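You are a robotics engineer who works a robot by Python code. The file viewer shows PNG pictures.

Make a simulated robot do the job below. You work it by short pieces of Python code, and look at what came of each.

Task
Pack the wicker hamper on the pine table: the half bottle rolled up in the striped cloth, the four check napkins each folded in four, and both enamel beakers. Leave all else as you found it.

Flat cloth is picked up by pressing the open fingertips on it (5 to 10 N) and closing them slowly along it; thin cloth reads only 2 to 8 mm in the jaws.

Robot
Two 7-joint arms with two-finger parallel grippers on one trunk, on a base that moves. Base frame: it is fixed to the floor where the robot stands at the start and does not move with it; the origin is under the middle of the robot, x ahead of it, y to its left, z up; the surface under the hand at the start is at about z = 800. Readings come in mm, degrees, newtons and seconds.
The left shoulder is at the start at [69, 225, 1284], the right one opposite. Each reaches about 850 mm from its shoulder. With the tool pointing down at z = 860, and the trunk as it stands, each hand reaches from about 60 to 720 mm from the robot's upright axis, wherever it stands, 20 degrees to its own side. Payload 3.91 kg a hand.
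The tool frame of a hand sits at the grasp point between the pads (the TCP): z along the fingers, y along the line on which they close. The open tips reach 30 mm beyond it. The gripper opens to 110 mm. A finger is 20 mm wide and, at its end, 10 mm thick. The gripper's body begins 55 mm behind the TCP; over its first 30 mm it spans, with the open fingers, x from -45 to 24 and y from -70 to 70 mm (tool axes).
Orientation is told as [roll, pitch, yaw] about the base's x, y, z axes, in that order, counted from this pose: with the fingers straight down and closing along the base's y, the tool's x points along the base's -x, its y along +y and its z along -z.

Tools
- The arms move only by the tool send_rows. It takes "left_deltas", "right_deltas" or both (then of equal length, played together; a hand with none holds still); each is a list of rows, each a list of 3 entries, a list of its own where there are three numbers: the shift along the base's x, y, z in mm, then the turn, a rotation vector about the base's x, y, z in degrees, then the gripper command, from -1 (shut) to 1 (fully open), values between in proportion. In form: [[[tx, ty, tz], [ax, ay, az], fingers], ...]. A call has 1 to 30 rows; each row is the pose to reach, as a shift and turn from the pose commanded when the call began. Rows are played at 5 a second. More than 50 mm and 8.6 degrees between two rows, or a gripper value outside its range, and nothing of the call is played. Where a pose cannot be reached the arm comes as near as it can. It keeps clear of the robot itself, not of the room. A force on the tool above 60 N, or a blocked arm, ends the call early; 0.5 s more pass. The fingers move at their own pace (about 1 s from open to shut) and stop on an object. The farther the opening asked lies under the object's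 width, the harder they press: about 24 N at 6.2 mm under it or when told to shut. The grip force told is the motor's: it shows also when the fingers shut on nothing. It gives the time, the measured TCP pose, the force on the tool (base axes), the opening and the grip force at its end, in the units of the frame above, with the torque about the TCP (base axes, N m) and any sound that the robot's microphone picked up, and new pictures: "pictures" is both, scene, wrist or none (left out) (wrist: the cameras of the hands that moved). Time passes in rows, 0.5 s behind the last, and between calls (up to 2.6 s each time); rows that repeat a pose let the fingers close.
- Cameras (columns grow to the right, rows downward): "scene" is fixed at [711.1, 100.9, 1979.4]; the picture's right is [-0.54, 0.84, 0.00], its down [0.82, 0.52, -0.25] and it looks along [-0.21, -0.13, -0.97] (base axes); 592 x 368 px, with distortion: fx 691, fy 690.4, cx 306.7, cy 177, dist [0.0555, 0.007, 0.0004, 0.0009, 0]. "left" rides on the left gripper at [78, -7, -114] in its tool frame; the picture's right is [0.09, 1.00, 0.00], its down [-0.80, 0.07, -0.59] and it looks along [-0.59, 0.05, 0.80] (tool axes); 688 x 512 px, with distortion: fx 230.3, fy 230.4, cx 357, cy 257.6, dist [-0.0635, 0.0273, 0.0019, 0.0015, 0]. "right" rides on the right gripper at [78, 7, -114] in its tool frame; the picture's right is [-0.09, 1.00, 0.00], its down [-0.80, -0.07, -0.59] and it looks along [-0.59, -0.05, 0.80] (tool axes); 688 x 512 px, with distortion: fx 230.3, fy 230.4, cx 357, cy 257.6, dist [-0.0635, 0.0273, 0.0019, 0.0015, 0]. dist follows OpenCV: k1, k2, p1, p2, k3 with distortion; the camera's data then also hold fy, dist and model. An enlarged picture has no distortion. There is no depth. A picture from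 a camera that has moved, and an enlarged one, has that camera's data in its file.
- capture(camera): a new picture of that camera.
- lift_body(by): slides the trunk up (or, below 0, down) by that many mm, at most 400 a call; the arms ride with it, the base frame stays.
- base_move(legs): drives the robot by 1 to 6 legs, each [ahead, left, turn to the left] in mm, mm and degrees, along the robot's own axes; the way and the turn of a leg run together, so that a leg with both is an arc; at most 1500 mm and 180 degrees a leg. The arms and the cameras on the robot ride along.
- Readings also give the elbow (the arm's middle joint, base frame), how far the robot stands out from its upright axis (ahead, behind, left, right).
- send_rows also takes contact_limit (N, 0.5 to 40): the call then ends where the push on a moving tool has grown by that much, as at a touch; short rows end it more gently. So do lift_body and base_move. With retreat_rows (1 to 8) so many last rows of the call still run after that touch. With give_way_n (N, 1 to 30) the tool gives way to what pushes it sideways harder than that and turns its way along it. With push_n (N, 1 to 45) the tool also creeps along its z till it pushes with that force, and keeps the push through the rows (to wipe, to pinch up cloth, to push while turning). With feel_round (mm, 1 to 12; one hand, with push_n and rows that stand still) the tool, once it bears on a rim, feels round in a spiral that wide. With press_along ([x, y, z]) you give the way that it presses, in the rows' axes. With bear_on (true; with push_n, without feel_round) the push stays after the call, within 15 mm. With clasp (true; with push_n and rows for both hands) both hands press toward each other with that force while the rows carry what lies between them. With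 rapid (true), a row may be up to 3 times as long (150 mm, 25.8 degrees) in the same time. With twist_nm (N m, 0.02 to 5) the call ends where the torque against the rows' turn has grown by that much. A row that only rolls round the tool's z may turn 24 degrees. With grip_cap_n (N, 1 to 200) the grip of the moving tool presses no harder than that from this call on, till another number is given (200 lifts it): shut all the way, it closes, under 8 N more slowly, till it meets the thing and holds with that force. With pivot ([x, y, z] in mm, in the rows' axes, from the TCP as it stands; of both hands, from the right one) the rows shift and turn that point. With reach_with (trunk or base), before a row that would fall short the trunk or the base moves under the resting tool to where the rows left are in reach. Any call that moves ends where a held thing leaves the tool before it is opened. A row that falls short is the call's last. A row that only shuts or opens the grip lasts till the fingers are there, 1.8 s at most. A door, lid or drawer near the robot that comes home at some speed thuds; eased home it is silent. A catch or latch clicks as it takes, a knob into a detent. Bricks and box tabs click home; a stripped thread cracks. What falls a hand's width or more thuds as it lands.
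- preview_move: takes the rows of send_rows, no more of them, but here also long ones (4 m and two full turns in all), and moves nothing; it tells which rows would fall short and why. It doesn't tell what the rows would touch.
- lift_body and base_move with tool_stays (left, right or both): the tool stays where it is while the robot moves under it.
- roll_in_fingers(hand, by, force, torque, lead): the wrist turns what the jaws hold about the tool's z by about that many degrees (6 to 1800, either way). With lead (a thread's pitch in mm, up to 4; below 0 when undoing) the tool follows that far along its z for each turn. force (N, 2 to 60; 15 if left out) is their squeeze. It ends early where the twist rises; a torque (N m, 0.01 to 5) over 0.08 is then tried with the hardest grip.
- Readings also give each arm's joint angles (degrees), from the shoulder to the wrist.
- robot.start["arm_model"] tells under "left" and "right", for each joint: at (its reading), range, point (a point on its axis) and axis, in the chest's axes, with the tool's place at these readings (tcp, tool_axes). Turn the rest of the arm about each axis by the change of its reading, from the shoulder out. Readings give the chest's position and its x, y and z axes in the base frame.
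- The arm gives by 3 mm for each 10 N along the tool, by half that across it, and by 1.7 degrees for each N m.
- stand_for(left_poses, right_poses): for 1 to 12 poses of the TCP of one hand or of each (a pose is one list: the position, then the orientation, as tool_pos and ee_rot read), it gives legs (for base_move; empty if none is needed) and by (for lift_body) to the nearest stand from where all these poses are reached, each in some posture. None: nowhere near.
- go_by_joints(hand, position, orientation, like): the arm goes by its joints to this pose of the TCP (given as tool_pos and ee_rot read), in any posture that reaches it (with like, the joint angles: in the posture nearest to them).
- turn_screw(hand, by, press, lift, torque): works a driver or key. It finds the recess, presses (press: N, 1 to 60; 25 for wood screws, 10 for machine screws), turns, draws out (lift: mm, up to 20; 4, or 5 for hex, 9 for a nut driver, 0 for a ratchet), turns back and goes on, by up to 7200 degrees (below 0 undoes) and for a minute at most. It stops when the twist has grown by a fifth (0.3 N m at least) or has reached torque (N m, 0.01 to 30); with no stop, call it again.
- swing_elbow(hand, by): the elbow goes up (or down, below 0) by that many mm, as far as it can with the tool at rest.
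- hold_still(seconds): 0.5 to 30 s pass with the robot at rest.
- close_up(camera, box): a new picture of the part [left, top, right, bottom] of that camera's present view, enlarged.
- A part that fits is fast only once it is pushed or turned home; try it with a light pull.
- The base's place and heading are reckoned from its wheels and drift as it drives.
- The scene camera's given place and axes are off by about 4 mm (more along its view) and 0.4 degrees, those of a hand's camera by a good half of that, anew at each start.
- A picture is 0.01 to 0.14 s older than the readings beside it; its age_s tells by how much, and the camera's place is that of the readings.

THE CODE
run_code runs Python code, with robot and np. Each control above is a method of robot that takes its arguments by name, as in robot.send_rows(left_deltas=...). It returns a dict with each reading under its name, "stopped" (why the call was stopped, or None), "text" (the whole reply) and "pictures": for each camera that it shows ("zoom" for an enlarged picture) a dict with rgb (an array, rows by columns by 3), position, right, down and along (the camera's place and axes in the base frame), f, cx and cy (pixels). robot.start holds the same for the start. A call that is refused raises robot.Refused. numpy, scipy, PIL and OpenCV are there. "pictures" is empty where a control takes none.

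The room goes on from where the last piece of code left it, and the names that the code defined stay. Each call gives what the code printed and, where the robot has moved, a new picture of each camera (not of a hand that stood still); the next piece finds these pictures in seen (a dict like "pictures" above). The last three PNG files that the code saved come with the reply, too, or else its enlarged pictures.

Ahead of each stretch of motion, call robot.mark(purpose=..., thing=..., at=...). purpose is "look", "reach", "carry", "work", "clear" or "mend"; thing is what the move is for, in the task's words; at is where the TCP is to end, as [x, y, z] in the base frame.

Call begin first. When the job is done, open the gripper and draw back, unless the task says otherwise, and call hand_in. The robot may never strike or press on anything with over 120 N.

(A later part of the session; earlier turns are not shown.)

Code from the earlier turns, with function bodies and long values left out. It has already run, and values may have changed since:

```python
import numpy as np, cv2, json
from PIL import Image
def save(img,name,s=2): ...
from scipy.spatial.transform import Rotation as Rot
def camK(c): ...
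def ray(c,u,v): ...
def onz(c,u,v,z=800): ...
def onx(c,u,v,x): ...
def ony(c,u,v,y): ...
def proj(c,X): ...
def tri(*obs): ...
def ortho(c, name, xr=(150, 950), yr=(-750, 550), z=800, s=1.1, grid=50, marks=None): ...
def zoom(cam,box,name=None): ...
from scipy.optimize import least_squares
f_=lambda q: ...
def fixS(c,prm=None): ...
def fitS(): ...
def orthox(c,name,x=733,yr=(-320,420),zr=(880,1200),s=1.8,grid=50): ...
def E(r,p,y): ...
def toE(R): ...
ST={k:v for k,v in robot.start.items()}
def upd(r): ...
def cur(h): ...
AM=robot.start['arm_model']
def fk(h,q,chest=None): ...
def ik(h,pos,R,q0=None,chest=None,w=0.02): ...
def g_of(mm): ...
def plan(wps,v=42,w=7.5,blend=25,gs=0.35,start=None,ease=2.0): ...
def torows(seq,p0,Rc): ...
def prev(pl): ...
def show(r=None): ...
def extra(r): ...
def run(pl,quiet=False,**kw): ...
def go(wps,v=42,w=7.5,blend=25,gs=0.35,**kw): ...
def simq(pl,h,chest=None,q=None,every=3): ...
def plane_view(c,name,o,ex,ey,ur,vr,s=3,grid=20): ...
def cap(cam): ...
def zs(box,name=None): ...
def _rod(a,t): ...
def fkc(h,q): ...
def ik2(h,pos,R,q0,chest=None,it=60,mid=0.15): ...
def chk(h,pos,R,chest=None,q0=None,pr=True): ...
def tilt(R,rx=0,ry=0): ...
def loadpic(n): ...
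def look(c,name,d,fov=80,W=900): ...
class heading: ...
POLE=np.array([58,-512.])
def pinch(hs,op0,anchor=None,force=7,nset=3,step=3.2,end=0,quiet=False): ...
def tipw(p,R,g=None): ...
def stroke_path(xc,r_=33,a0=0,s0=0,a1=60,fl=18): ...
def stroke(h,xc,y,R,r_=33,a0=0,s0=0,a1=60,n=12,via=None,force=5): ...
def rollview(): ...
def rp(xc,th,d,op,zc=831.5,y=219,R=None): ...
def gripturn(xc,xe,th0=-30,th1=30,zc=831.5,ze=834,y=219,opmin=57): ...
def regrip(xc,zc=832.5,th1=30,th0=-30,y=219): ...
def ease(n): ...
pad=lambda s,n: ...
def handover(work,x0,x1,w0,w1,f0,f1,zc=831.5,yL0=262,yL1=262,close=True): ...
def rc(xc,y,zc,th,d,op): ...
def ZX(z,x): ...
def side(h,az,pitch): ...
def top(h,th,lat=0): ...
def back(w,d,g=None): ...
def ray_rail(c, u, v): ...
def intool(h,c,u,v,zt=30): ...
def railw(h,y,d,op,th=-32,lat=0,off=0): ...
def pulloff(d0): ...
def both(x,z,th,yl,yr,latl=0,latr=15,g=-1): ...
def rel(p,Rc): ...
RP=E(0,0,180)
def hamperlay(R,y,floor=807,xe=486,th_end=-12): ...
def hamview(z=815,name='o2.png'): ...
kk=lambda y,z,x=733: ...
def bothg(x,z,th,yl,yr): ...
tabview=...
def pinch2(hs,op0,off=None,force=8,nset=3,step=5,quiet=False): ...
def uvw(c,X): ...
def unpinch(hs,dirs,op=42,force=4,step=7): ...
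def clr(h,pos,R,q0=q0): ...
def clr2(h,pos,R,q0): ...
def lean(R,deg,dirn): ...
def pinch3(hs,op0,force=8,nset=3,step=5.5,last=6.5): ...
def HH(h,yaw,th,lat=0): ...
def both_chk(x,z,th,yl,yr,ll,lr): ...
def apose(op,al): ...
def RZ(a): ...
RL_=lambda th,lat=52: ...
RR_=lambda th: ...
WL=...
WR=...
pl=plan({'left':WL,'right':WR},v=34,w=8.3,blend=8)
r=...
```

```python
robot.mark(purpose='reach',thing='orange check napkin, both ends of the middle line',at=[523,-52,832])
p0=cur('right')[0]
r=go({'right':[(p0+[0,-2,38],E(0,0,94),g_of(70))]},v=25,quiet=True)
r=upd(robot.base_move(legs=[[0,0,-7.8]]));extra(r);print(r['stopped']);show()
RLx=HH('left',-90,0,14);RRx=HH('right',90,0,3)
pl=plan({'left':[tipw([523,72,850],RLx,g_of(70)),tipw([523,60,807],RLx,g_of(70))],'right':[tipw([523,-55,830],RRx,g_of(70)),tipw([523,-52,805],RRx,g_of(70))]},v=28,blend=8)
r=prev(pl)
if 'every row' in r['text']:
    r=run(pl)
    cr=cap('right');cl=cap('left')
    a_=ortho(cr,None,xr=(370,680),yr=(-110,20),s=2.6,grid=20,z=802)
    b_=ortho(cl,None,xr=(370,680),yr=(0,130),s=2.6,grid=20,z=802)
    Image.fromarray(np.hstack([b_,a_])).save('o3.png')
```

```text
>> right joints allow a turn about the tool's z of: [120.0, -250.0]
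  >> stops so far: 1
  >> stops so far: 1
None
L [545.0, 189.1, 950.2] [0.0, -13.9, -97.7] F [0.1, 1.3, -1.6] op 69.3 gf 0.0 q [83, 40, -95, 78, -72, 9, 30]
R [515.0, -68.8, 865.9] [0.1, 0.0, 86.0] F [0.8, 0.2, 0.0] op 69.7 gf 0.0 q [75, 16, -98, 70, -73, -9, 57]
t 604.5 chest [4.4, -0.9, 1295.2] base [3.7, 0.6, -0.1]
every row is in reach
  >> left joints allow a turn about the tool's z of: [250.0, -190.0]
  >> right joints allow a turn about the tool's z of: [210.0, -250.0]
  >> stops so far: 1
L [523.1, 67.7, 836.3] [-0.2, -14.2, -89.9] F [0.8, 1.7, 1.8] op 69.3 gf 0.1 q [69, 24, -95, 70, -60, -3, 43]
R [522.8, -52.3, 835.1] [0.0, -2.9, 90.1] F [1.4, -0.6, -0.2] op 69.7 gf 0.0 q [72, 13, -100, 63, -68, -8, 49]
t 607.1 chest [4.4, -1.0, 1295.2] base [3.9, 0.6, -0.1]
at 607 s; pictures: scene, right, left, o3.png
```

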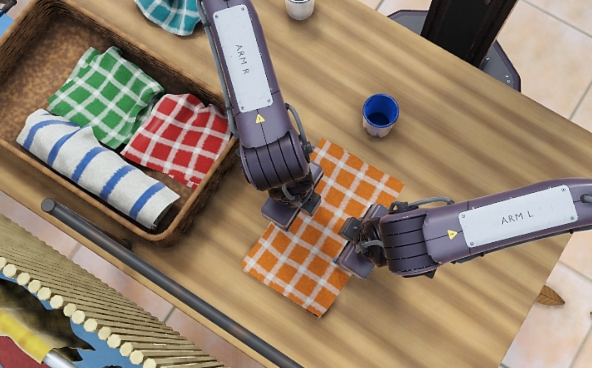

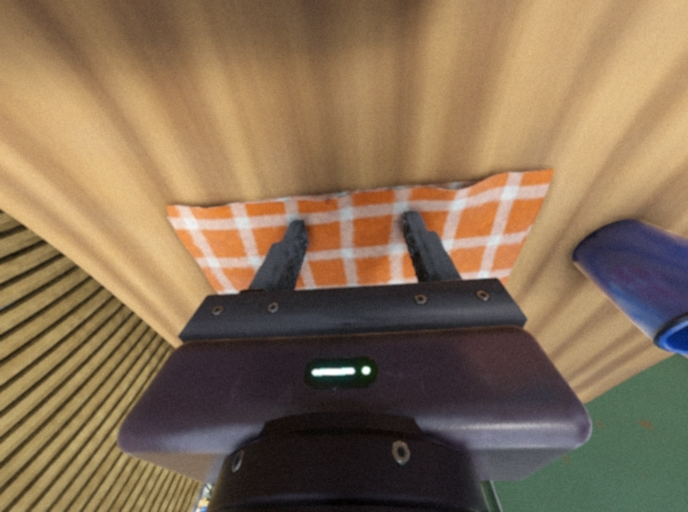

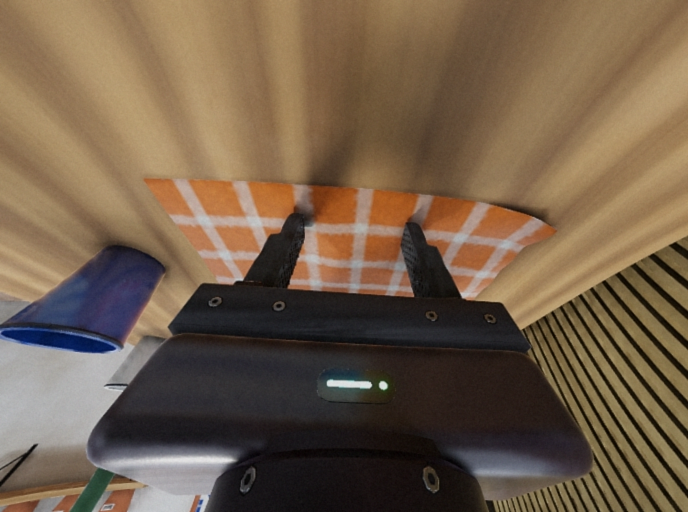

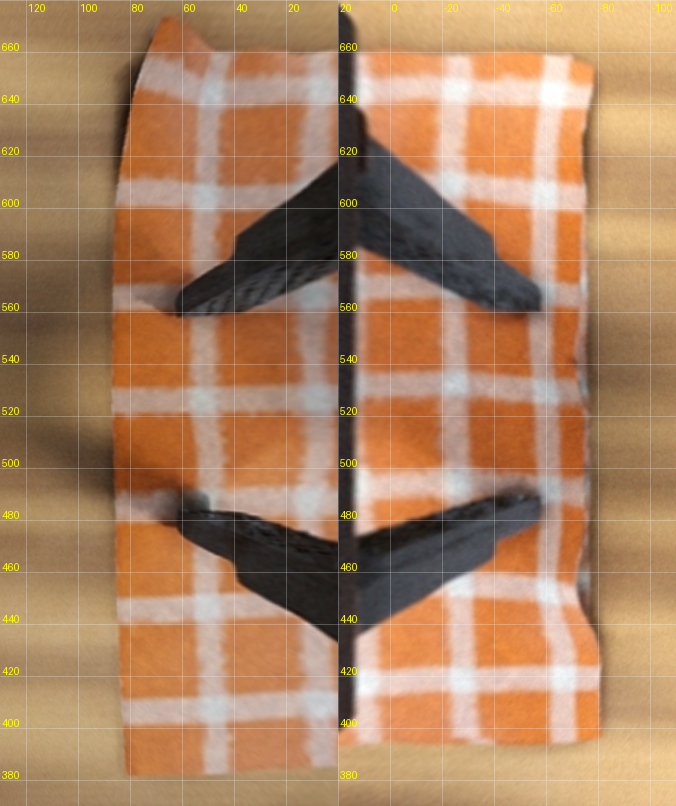

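```python
robot.mark(purpose='work',thing='orange check napkin, second fold',at=[523,-52,831])
r=pinch3(['left','right'],70,step=6.4)
a_=zoom('right',[280,160,430,290])['rgb'];b_=zoom('left',[280,160,430,290])['rgb']
Image.fromarray(np.hstack([b_,a_])).save('o3.png')
```

```text
>> left_mean force: [-0.72, 1.06, 7.32]
  >> right_mean force: [0.3, -0.15, 7.6]
  >> left joints allow a turn about the tool's z of: [250.0, -200.0]
  >> right joints allow a turn about the tool's z of: [220.0, -250.0]
  >> stops so far: 1
L [523.1, 65.1, 832.5] [0.1, -14.5, -90.3] F [-1.4, 2.7, 9.2] op 2.8 gf 24.1 q [68, 23, -95, 68, -60, -3, 42]
R [522.3, -51.4, 831.8] [0.2, -3.1, 90.0] F [0.0, 1.0, 6.6] op 13.8 gf 23.8 q [72, 12, -100, 62, -67, -7, 49]
t 614.7 chest [2.1, -0.9, 1295.2] base [3.9, 0.6, -0.1]
at 615 s; pictures: scene, right, left, o3.png
```

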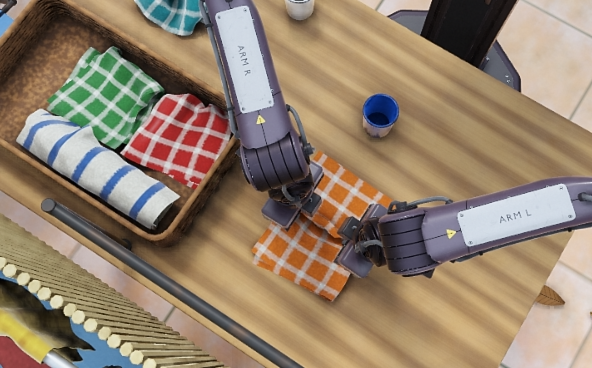

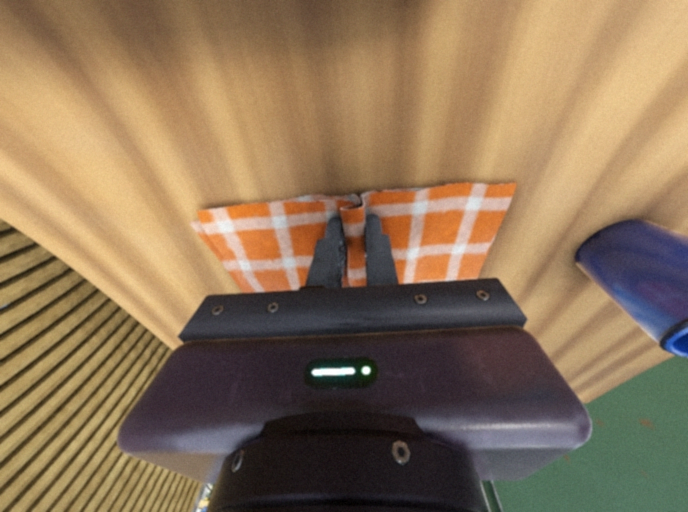

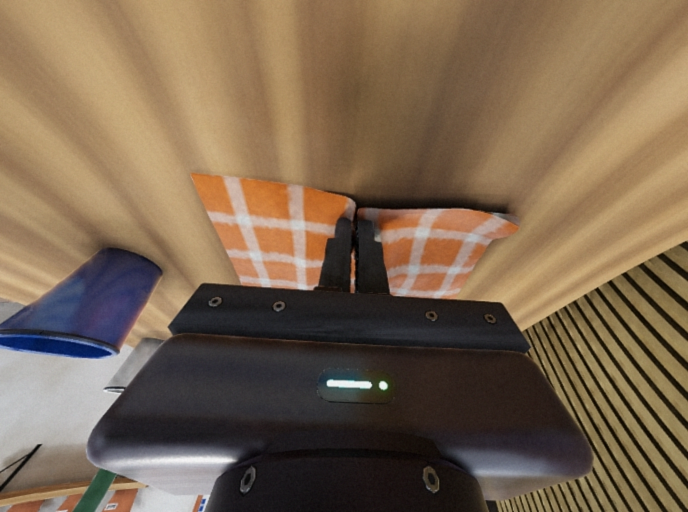

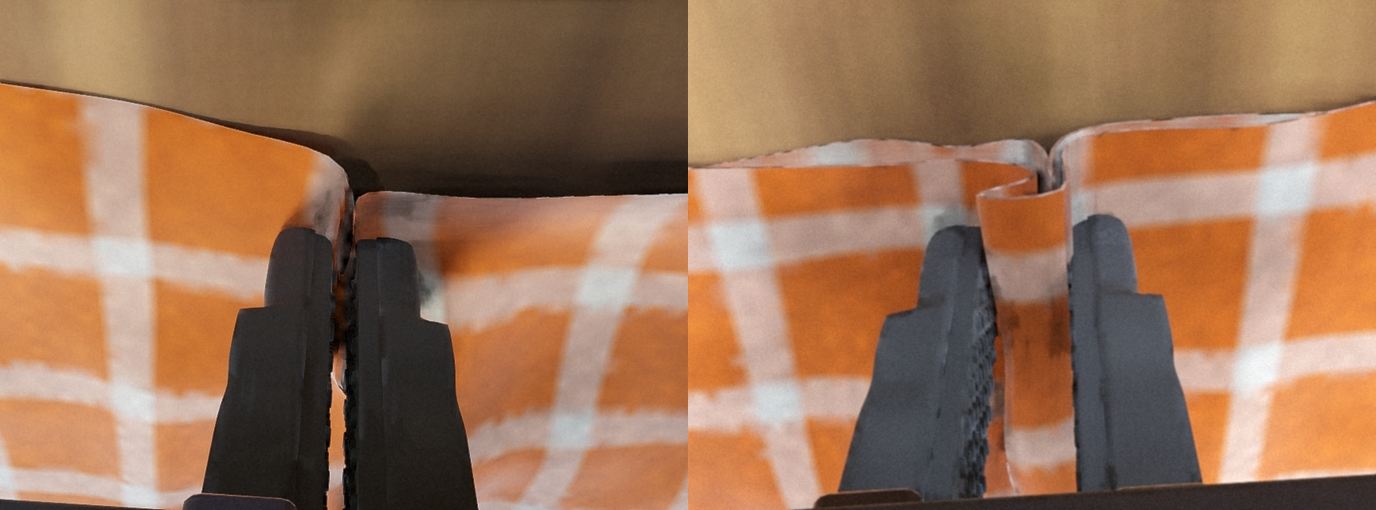

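```python
robot.mark(purpose='mend',thing='orange check napkin, pinch again',at=[529,-52,832])
def repinch(h,d,op=31,up=5):
    p0,Rc=cur(h);d=np.array(d,float);U=np.array([0,0,up])
    seq=[(p0+U,Rc,-1),(p0+U+d*3.4,Rc,g_of(22)),(p0+U+d*6.8,Rc,g_of(op)),(p0+U+d*6.8,Rc,g_of(op))]
    run({h:seq},quiet=True)
    r=pinch3([h],op,step=6.2,nset=2)
    if ST[h+'_gripper_force']<16:
        p0,Rc=cur(h);r=run({h:[(p0,Rc,g_of(max(7,ST[h+'_opening']+0.5))),(p0,Rc,-1),(p0,Rc,-1)]},push_n=8)
    return r
r=repinch('right',[1,0,0])
zoom('right',[280,160,430,290],'o1.png')
```

```text
>> right joints allow a turn about the tool's z of: [220.0, -250.0]
  >> stops so far: 1
  >> left_mean force: [-1.22, 2.35, 8.59]
  >> right_mean force: [-0.72, -1.33, 7.21]
  >> right joints allow a turn about the tool's z of: [220.0, -250.0]
  >> stops so far: 1
L [523.1, 65.1, 832.5] [0.1, -14.5, -90.3] F [-1.0, 2.4, 8.8] op 2.8 gf 23.7 q [68, 23, -95, 68, -60, -3, 42]
R [529.3, -51.5, 831.7] [-0.1, -2.9, 90.0] F [-1.2, -1.6, 6.8] op 13.8 gf 20.9 q [72, 12, -100, 60, -67, -7, 48]
t 618.6 chest [2.1, -0.8, 1295.2] base [3.9, 0.6, -0.1]
at 619 s; pictures: scene, right, o1.png
```

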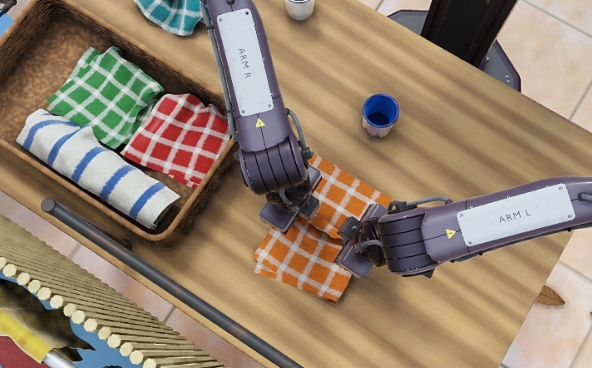

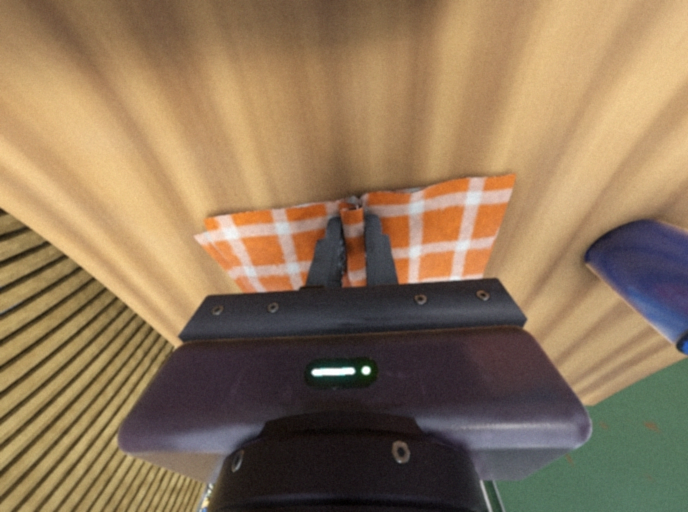

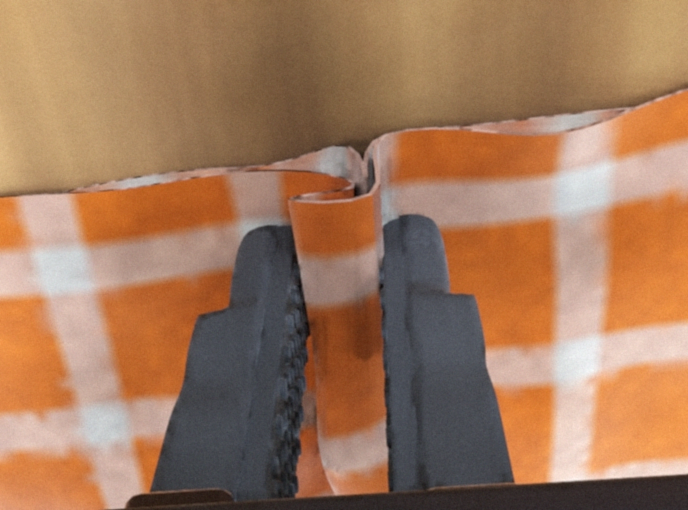

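```python
p0,Rc=cur('right');d=np.array([1.,0,0]);U=np.array([0,0,11.])
seq=[(p0+U*.6,Rc,-1),(p0+U,Rc,-1),(p0+U,Rc,-1),(p0+U+d*3.4,Rc,g_of(24)),(p0+U+d*7,Rc,g_of(34)),(p0+U+d*7,Rc,g_of(34))]
r=run({'right':seq})
zoom('right',[280,160,430,290],'o2.png')
```

```text
>> right joints allow a turn about the tool's z of: [140.0, -250.0]
  >> stops so far: 1
L [523.2, 65.1, 832.5] [0.0, -14.5, -90.3] F [-1.9, 2.7, 9.0] op 2.8 gf 24.0 q [68, 23, -95, 68, -60, -3, 42]
R [535.7, -51.8, 838.6] [0.0, -3.1, 89.9] F [-0.5, 0.8, -1.0] op 33.5 gf 0.1 q [72, 11, -99, 59, -68, -6, 47]
t 619.9 chest [3.0, -0.9, 1295.2] base [3.9, 0.6, -0.1]
at 620 s; pictures: scene, right, o2.png
```

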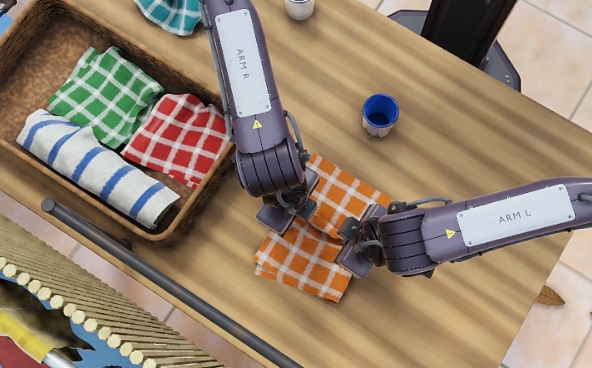

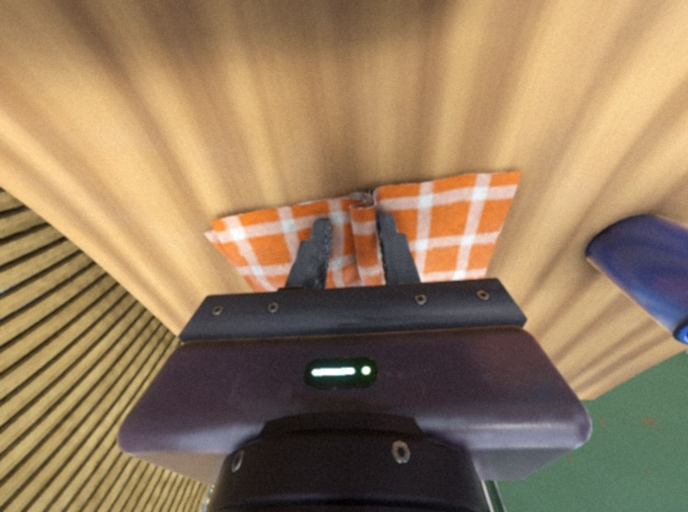

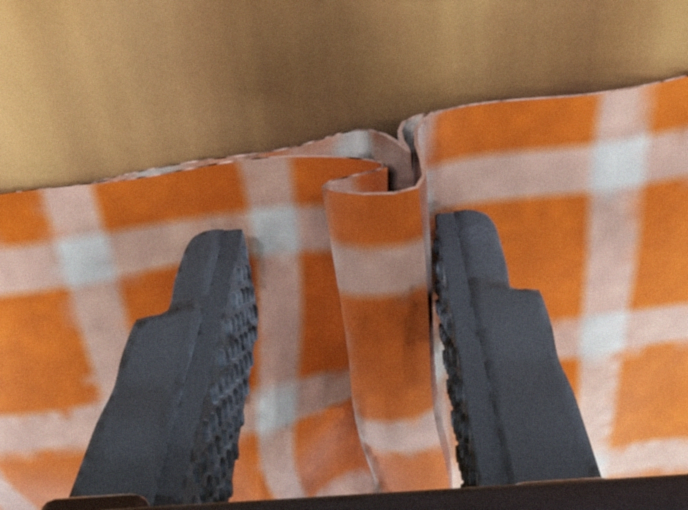

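```python
r=pinch3(['right'],34,step=5.5,nset=4)
zoom('right',[280,160,430,290],'o1.png')
```

```text
>> left_mean force: [-1.16, 2.32, 8.54]
  >> right_mean force: [-0.58, -0.5, 7.0]
  >> right joints allow a turn about the tool's z of: [220.0, -250.0]
  >> stops so far: 1
L [523.1, 65.1, 832.5] [0.1, -14.5, -90.3] F [-0.6, 2.1, 7.9] op 2.8 gf 24.3 q [68, 23, -95, 68, -60, -3, 42]
R [536.4, -50.5, 831.7] [0.0, -2.9, 90.1] F [-1.2, -0.5, 9.5] op 3.0 gf 24.1 q [72, 10, -100, 56, -67, -6, 46]
t 624.2 chest [1.8, -0.8, 1295.3] base [4.0, 0.6, -0.1]
at 624 s; pictures: scene, right, o1.png
```

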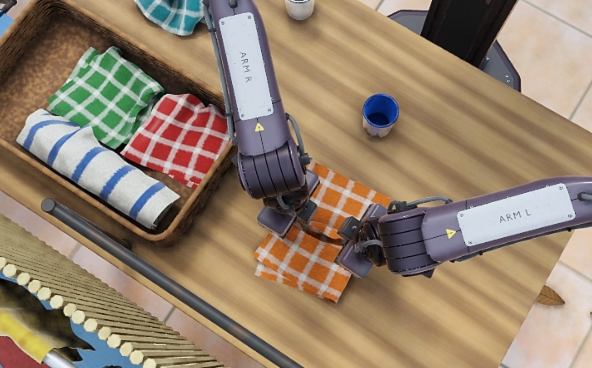

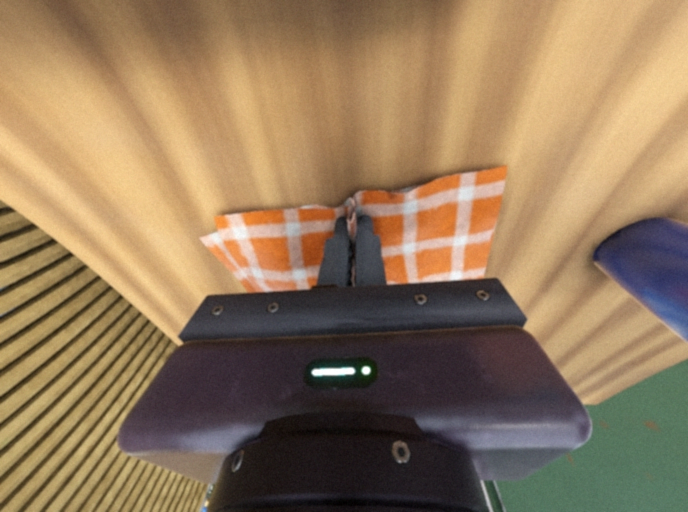

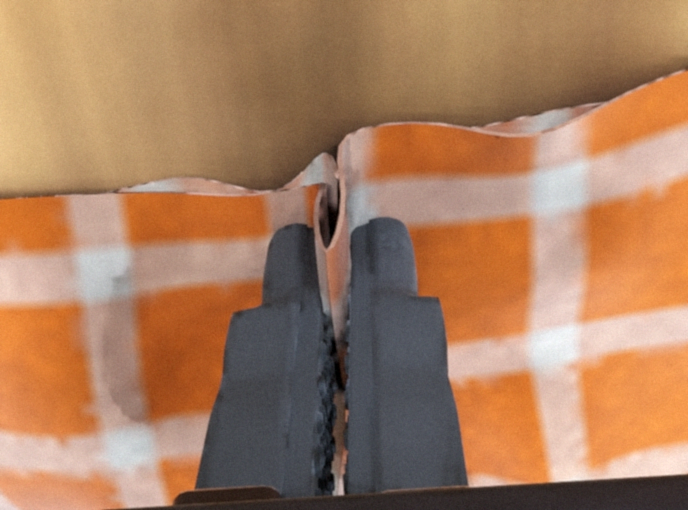

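```python
def pair(x,yl,z,th,ll,lr,sp=105,dz=-7,dx=0,g=-1):
    return tipw([x,yl,z],HH('left',-90,th,ll),g),tipw([x+dx,yl-sp,z+dz],HH('right',90,th,lr),g)
robot.mark(purpose='carry',thing='orange check napkin to the hamper',at=[484,-345,864])
W=[pair(526,57,870,0,14.5,3,106,-4,8),pair(530,54,945,-4,15,2),pair(545,10,1018,-12,16,1),pair(570,-150,1018,-20,18,0),pair(590,-240,985,-23,19,-1)]
pl=plan({'left':[w[0] for w in W],'right':[w[1] for w in W]},v=24,blend=16)
r=prev(pl);q=simq(pl,'right',every=5)
if 'every row' in r['text']:
    r=run(pl);print(ST['right_elbow'])
    robot.capture(camera='scene')
    zoom('right',[250,90,470,290],'o1.png');zoom('left',[230,90,470,290],'o3.png');hamview()
```

```text
every row is in reach
0 [536. -51. 841.] [ 72.  10. -99.  57. -68.  -6.  46.] 0.0 0.0 elbow [ 352. -259. 1203.]
5 [529. -52. 953.] [ 82.  18. -93.  75. -79.  -7.  57.] 0.0 0.0 elbow [ 356. -297. 1254.]
10 [ 541. -112. 1039.] [ 91.  31. -90.  91. -83. -10.  60.] 0.0 0.0 elbow [ 336. -361. 1299.]
15 [ 556. -227. 1039.] [ 90.  49. -91.  97. -76. -13.  47.] 0.0 0.0 elbow [ 279. -438. 1297.]
20 [ 576. -335. 1009.] [ 87.  61. -94.  92. -64. -14.  29.] 0.0 0.0 elbow [ 230. -477. 1286.]
21 [ 578. -344. 1006.] [ 87.  62. -94.  91. -63. -14.  27.] 0.0 0.0 elbow [ 227. -479. 1285.]
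  >> left joints allow a turn about the tool's z of: [70.0, -130.0]
  >> right joints allow a turn about the tool's z of: [140.0, -210.0]
  >> stops so far: 1
L [579.0, -229.4, 1006.3] [24.0, -17.1, -97.2] F [-0.6, 1.4, 0.3] op 2.8 gf 23.8 q [84, -18, -93, 45, -58, -14, 55]
R [578.5, -345.7, 1000.7] [-23.2, 0.8, 89.6] F [1.6, 2.0, -2.5] op 2.9 gf 23.6 q [102, 60, -115, 95, -56, -9, 33]
t 629.0 chest [4.8, -3.8, 1294.8] base [4.0, 0.6, -0.1]
[231.0, -477.0, 1321.0]
at 630 s; pictures: scene, right, left, o1.png, o3.png, o2.png
```

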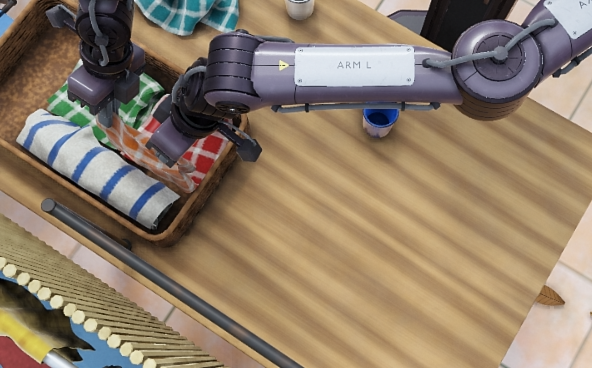

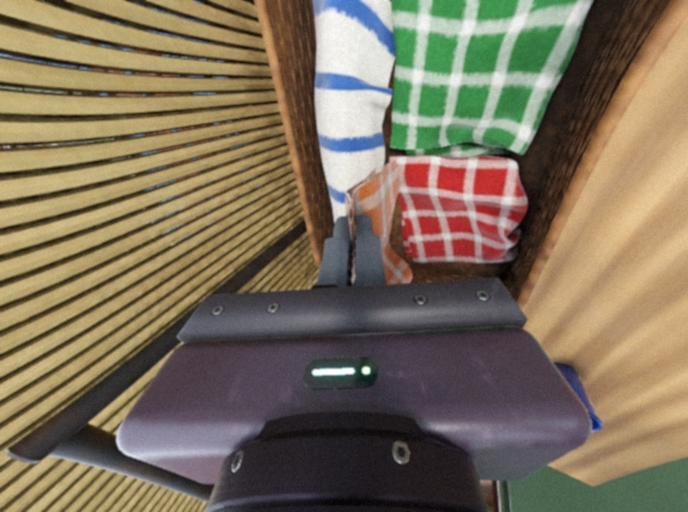

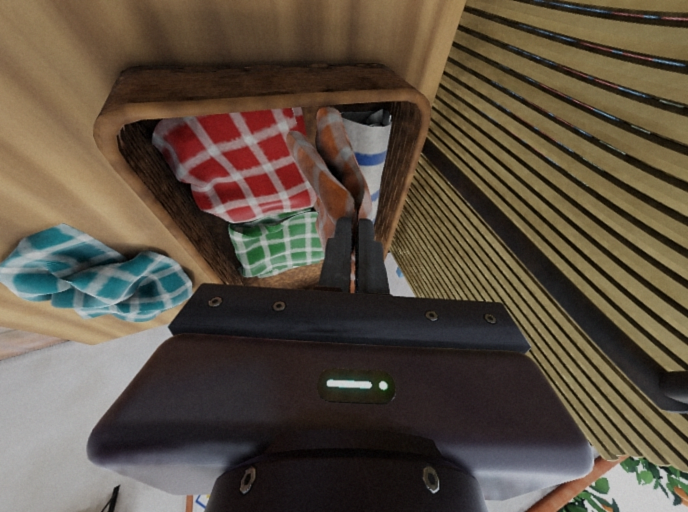

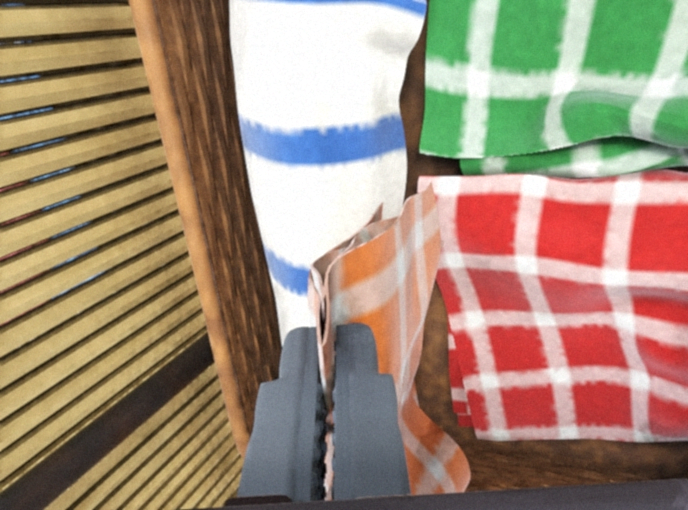

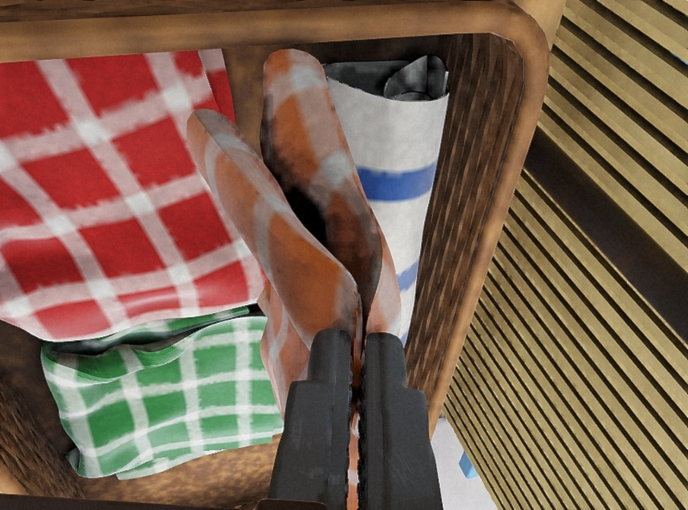

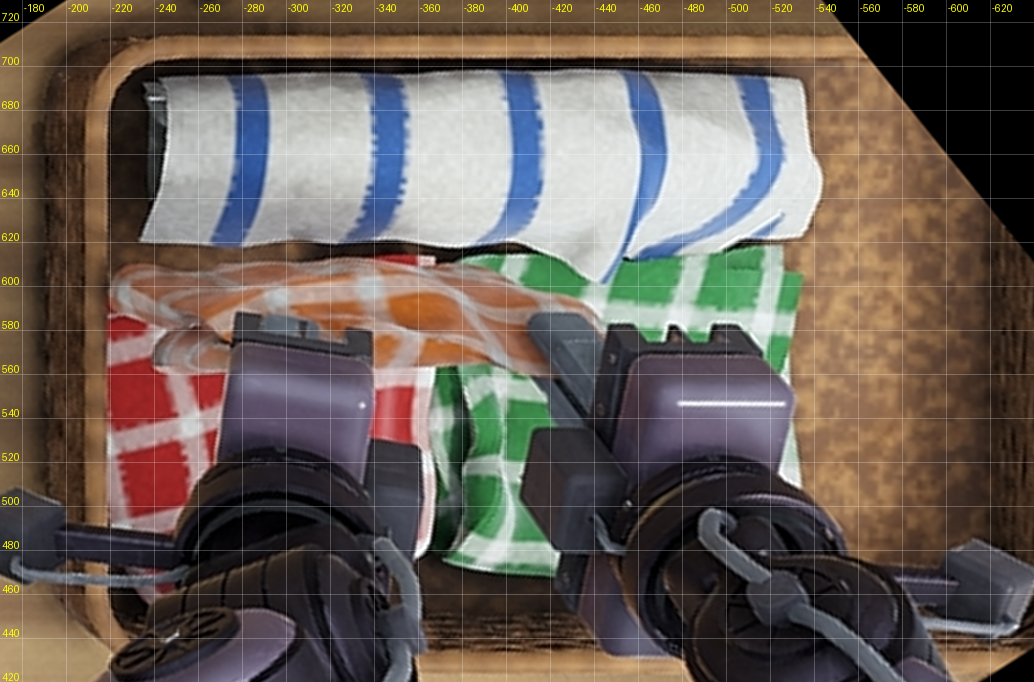

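```python
W=[pair(607,-247,948,-25,20,-1),pair(592,-247,918,-24,20,-1),pair(538,-246,874,-19,20,-1),pair(489,-245,845,-11,20,-1,dz=-5)]
pl=plan({'left':[w[0] for w in W],'right':[w[1] for w in W]},v=14,blend=10)
r=prev(pl)
if 'every row' in r['text']:
    r=run(pl);print(ST['right_elbow'])
    zoom('right',[160,120,470,300],'o1.png');zoom('left',[250,110,560,300],'o3.png');hamview()
```

```text
every row is in reach
  >> left joints allow a turn about the tool's z of: [140.0, -10.0]
  >> right joints allow a turn about the tool's z of: [140.0, -210.0]
  >> stops so far: 1
L [483.1, -235.2, 872.7] [11.6, -19.6, -93.7] F [-0.9, 0.9, -1.5] op 2.8 gf 23.9 q [55, -16, -72, 47, -55, -36, 34]
R [482.6, -349.3, 870.0] [-10.9, 0.7, 89.8] F [0.5, -0.2, -1.5] op 2.9 gf 24.1 q [90, 61, -121, 96, -50, -10, 33]
t 634.1 chest [4.1, -3.9, 1295.3] base [4.0, 0.6, -0.1]
[228.0, -480.0, 1284.0]
at 634 s; pictures: scene, right, left, o1.png, o3.png, o2.png
```

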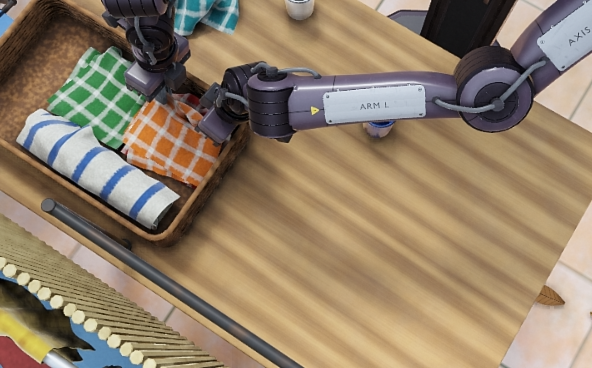

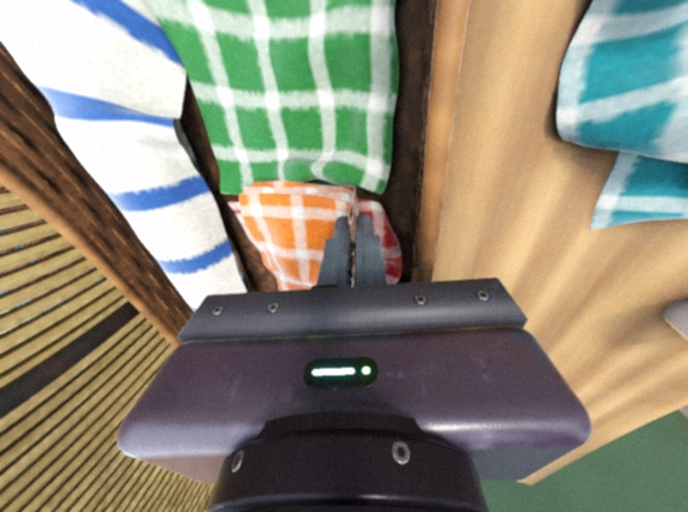

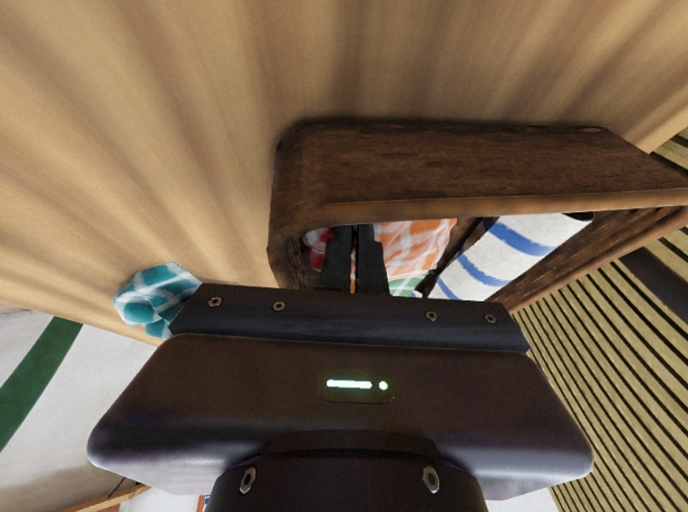

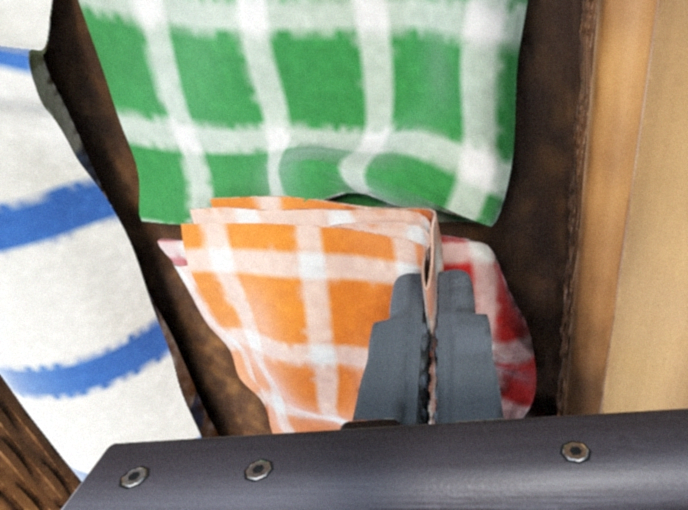

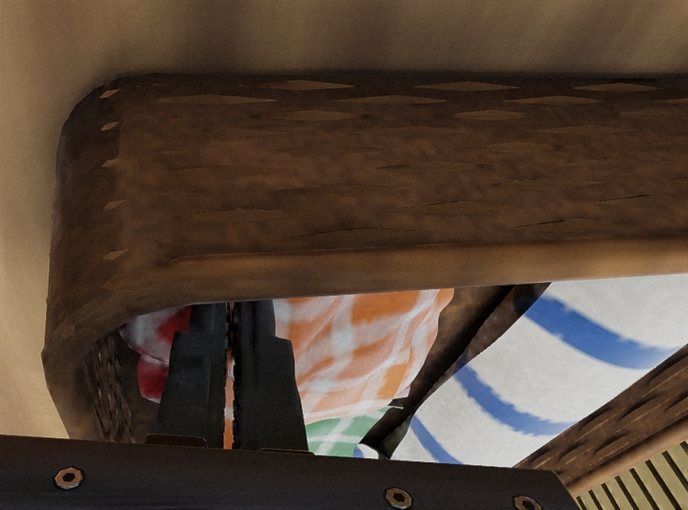

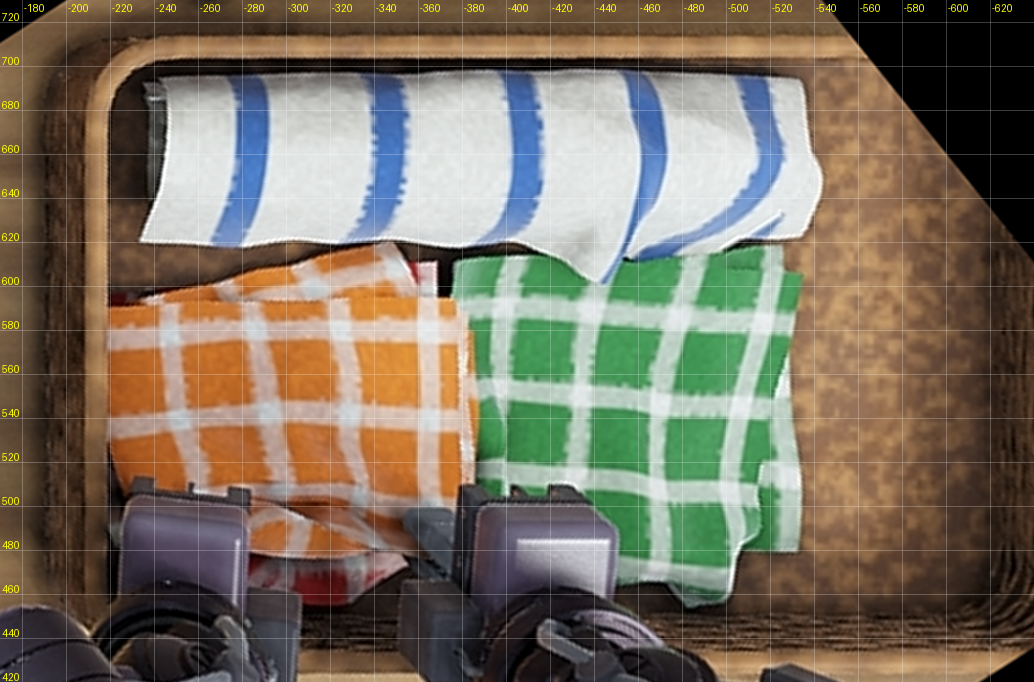

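```python
robot.mark(purpose='clear',thing='orange check napkin',at=[490,-340,960])
W=[pair(484,-245,840,-8,20,-1,dz=-5),pair(483,-245,840,-7,20,-1,dz=-5,g=g_of(9)),pair(481,-245,843,-6,20,-1,dz=-5,g=g_of(18)),pair(478,-238,866,-4,20,-1,sp=112,dz=-4,g=g_of(20)),pair(482,-222,905,-6,20,-1,sp=126,dz=-4,g=g_of(24))]
WL=[w[0] for w in W]+[tipw([490,-130,950],HH('left',-90,-8,18),g_of(34))];WR=[w[1] for w in W]+[tipw([480,-325,935],HH('right',90,-4,-4),g_of(34))]
pl=plan({'left':WL,'right':WR},v=14,blend=4,gs=0.09)
r=prev(pl)
if 'every row' in r['text']:
    r=run(pl);print(ST['right_elbow'])
    zr=zoom('right',[220,110,470,310],'o1.png');hamview(z=825);zt=zoom('right',[430,0,688,220],'o3.png')
```

```text
every row is in reach
  >> left joints allow a turn about the tool's z of: [280.0, -110.0]
  >> right joints allow a turn about the tool's z of: [130.0, -220.0]
  >> stops so far: 1
L [486.1, -120.3, 978.2] [8.7, -18.0, -93.0] F [0.5, 1.3, 0.6] op 33.5 gf 0.0 q [73, 6, -81, 79, -73, -19, 64]
R [478.4, -323.2, 964.6] [-4.2, 4.1, 90.0] F [0.7, 0.1, -1.7] op 32.2 gf 0.0 q [102, 58, -118, 101, -71, -4, 42]
t 639.4 chest [4.3, -3.3, 1295.2] base [3.9, 0.6, -0.1]
[243.0, -469.0, 1322.0]
at 639 s; pictures: scene, right, left, o1.png, o2.png, o3.png
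```

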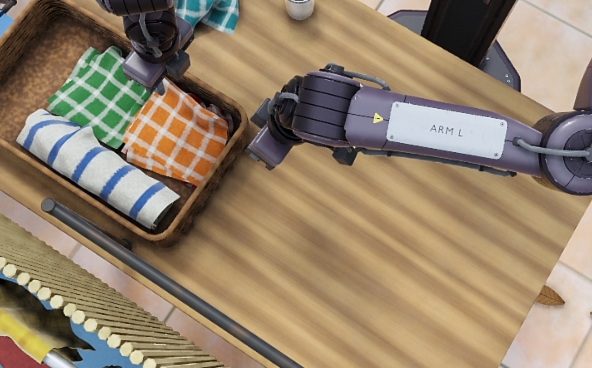

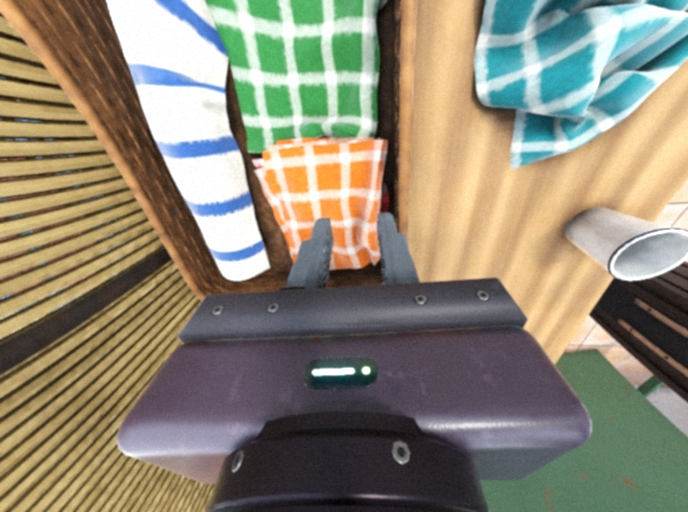

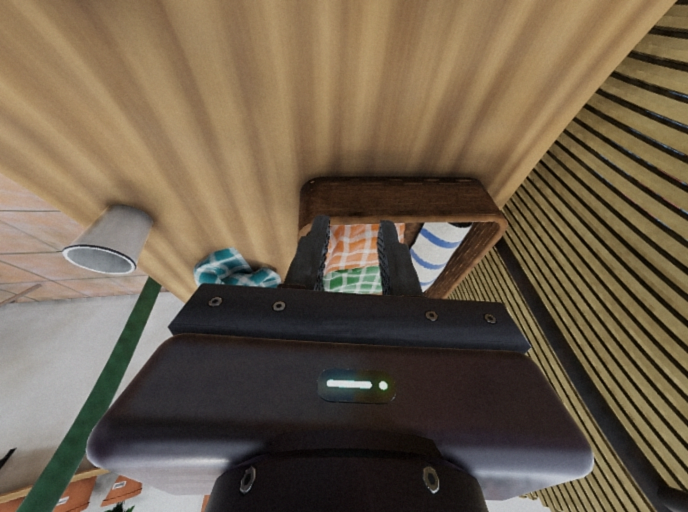

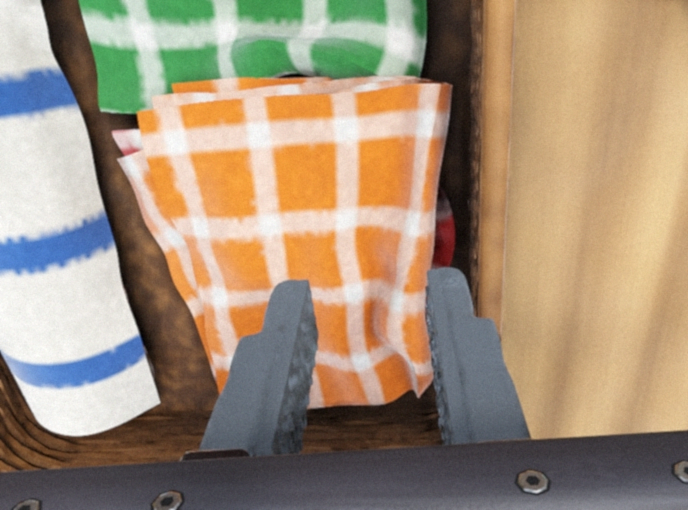

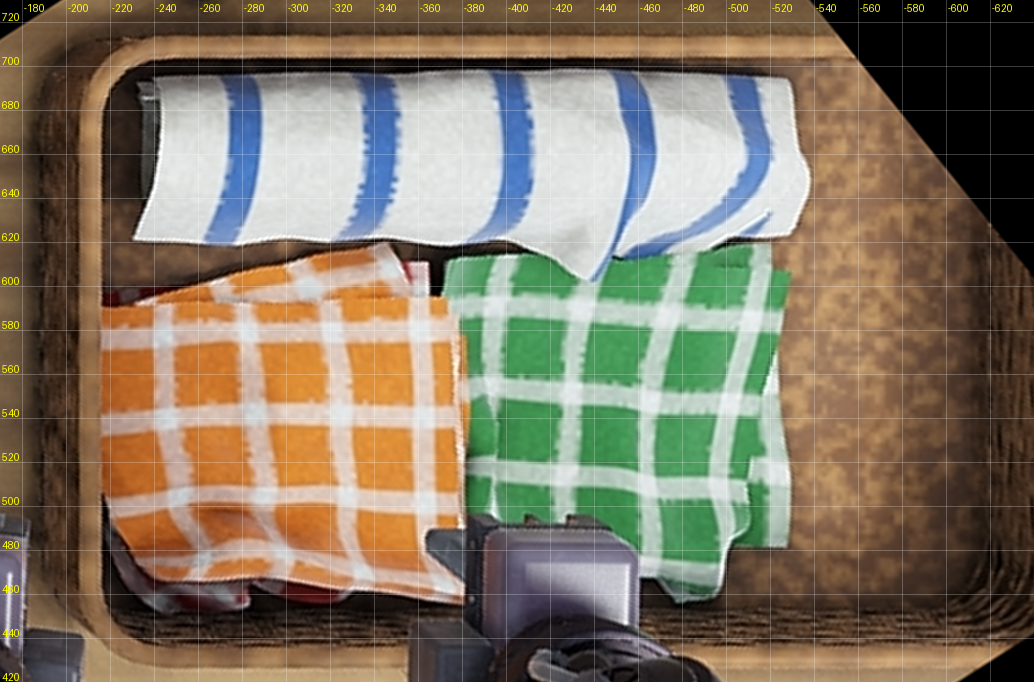

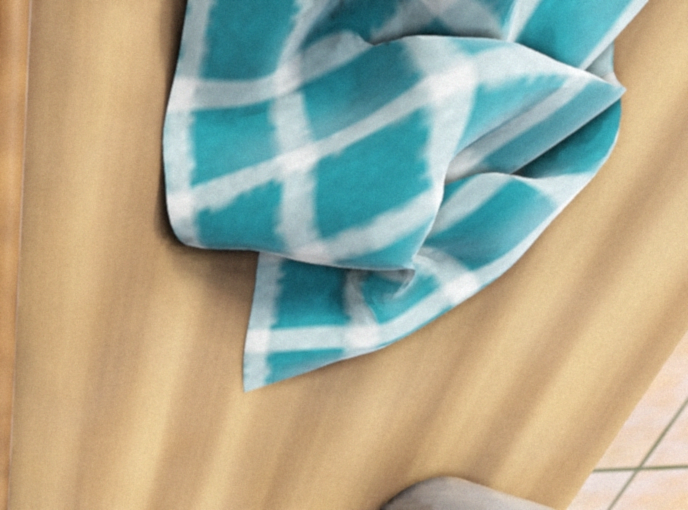

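```python
cr=cap('right');ortho(cr,'o1.png',xr=(170,400),yr=(-520,-220),s=3.0,grid=20,z=802);print(cr['position'])
zw=zoom('right',[540,190,688,310],'o2.png')
rg=np.array(AM['right']['range'])
def scan(p,R,q7):
    out=[]
    for q3 in (-100,-115,-130,-144):
        def res(q):
            P_,T=fk('right',q,None)
            return np.concatenate([P_[7]-p,np.degrees((Rot.from_matrix(T)*R.inv()).as_rotvec())*3,[(q[2]-q3)*3]])
        s=least_squares(res,[70,75,q3,112,-49,-14,q7],bounds=(rg[:,0]+1,rg[:,1]-1));P_=fk('right',s.x,None)[0]
        dm=min(np.linalg.norm((P_[i]+(P_[i+1]-P_[i])*t)[:2]-POLE) for i in range(7) for t in np.linspace(0,1,6))
        out.append('%d:%d(%.0f,q5 %.0f)'%(q3,dm,s.cost,s.x[4]))
    return ' '.join(out)
for th0 in (0,8,15):
    with heading(th0,10):
        for nm,R,q7 in [('upright',E(0,0,108),30),('lean +y 12',lean(E(0,0,108),12,[-.3,.95]),30),('lean +y 22',lean(E(0,0,108),22,[-.3,.95]),30),('closing y, lean +x 15',lean(E(0,0,185),15,[1,.1]),-45),('closing y, lean +x 25',lean(E(0,0,185),25,[1,.1]),-45)]:
            print(th0,nm,scan(tipw([290,-355,801],R)[0],R,q7))
```

```text
[ 463.2 -393.4 1083.1]
0 upright -100:61(0,q5 -53) -115:68(0,q5 -51) -130:76(0,q5 -49) -144:87(0,q5 -46)
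0 lean +y 12 -100:82(0,q5 -58) -115:93(0,q5 -56) -130:107(0,q5 -53) -144:127(0,q5 -49)
0 lean +y 22 -100:111(0,q5 -69) -115:129(0,q5 -66) -130:152(0,q5 -62) -144:179(0,q5 -57)
0 closing y, lean +x 15 -100:114(0,q5 -71) -115:126(0,q5 -67) -130:141(0,q5 -61) -144:160(0,q5 -55)
0 closing y, lean +x 25 -100:151(0,q5 -80) -115:164(0,q5 -75) -130:178(0,q5 -67) -144:197(0,q5 -59)
8 upright -100:85(0,q5 -45) -115:81(0,q5 -45) -130:77(0,q5 -46) -144:70(0,q5 -48)
8 lean +y 12 -100:107(0,q5 -50) -115:110(0,q5 -49) -130:114(0,q5 -49) -144:119(0,q5 -48)
8 lean +y 22 -100:136(0,q5 -61) -115:147(0,q5 -59) -130:161(0,q5 -57) -144:182(0,q5 -54)
8 closing y, lean +x 15 -100:133(0,q5 -66) -115:140(0,q5 -63) -130:148(0,q5 -61) -144:159(0,q5 -57)
8 closing y, lean +x 25 -100:168(0,q5 -76) -115:178(0,q5 -72) -130:190(0,q5 -67) -144:204(0,q5 -61)
15 upright -100:118(0,q5 -35) -115:102(0,q5 -38) -130:81(0,q5 -43) -144:42(0,q5 -51)
15 lean +y 12 -100:137(0,q5 -40) -115:129(0,q5 -41) -130:118(0,q5 -43) -144:100(0,q5 -45)
15 lean +y 22 -100:163(0,q5 -51) -115:166(0,q5 -50) -130:170(0,q5 -50) -144:176(0,q5 -49)
15 closing y, lean +x 15 -100:156(0,q5 -59) -115:155(0,q5 -59) -130:154(0,q5 -60) -144:153(0,q5 -60)
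15 closing y, lean +x 25 -100:187(0,q5 -70) -115:192(0,q5 -68) -130:199(0,q5 -66) -144:209(0,q5 -63)
at 639 s; pictures: o1.png, o2.png
```

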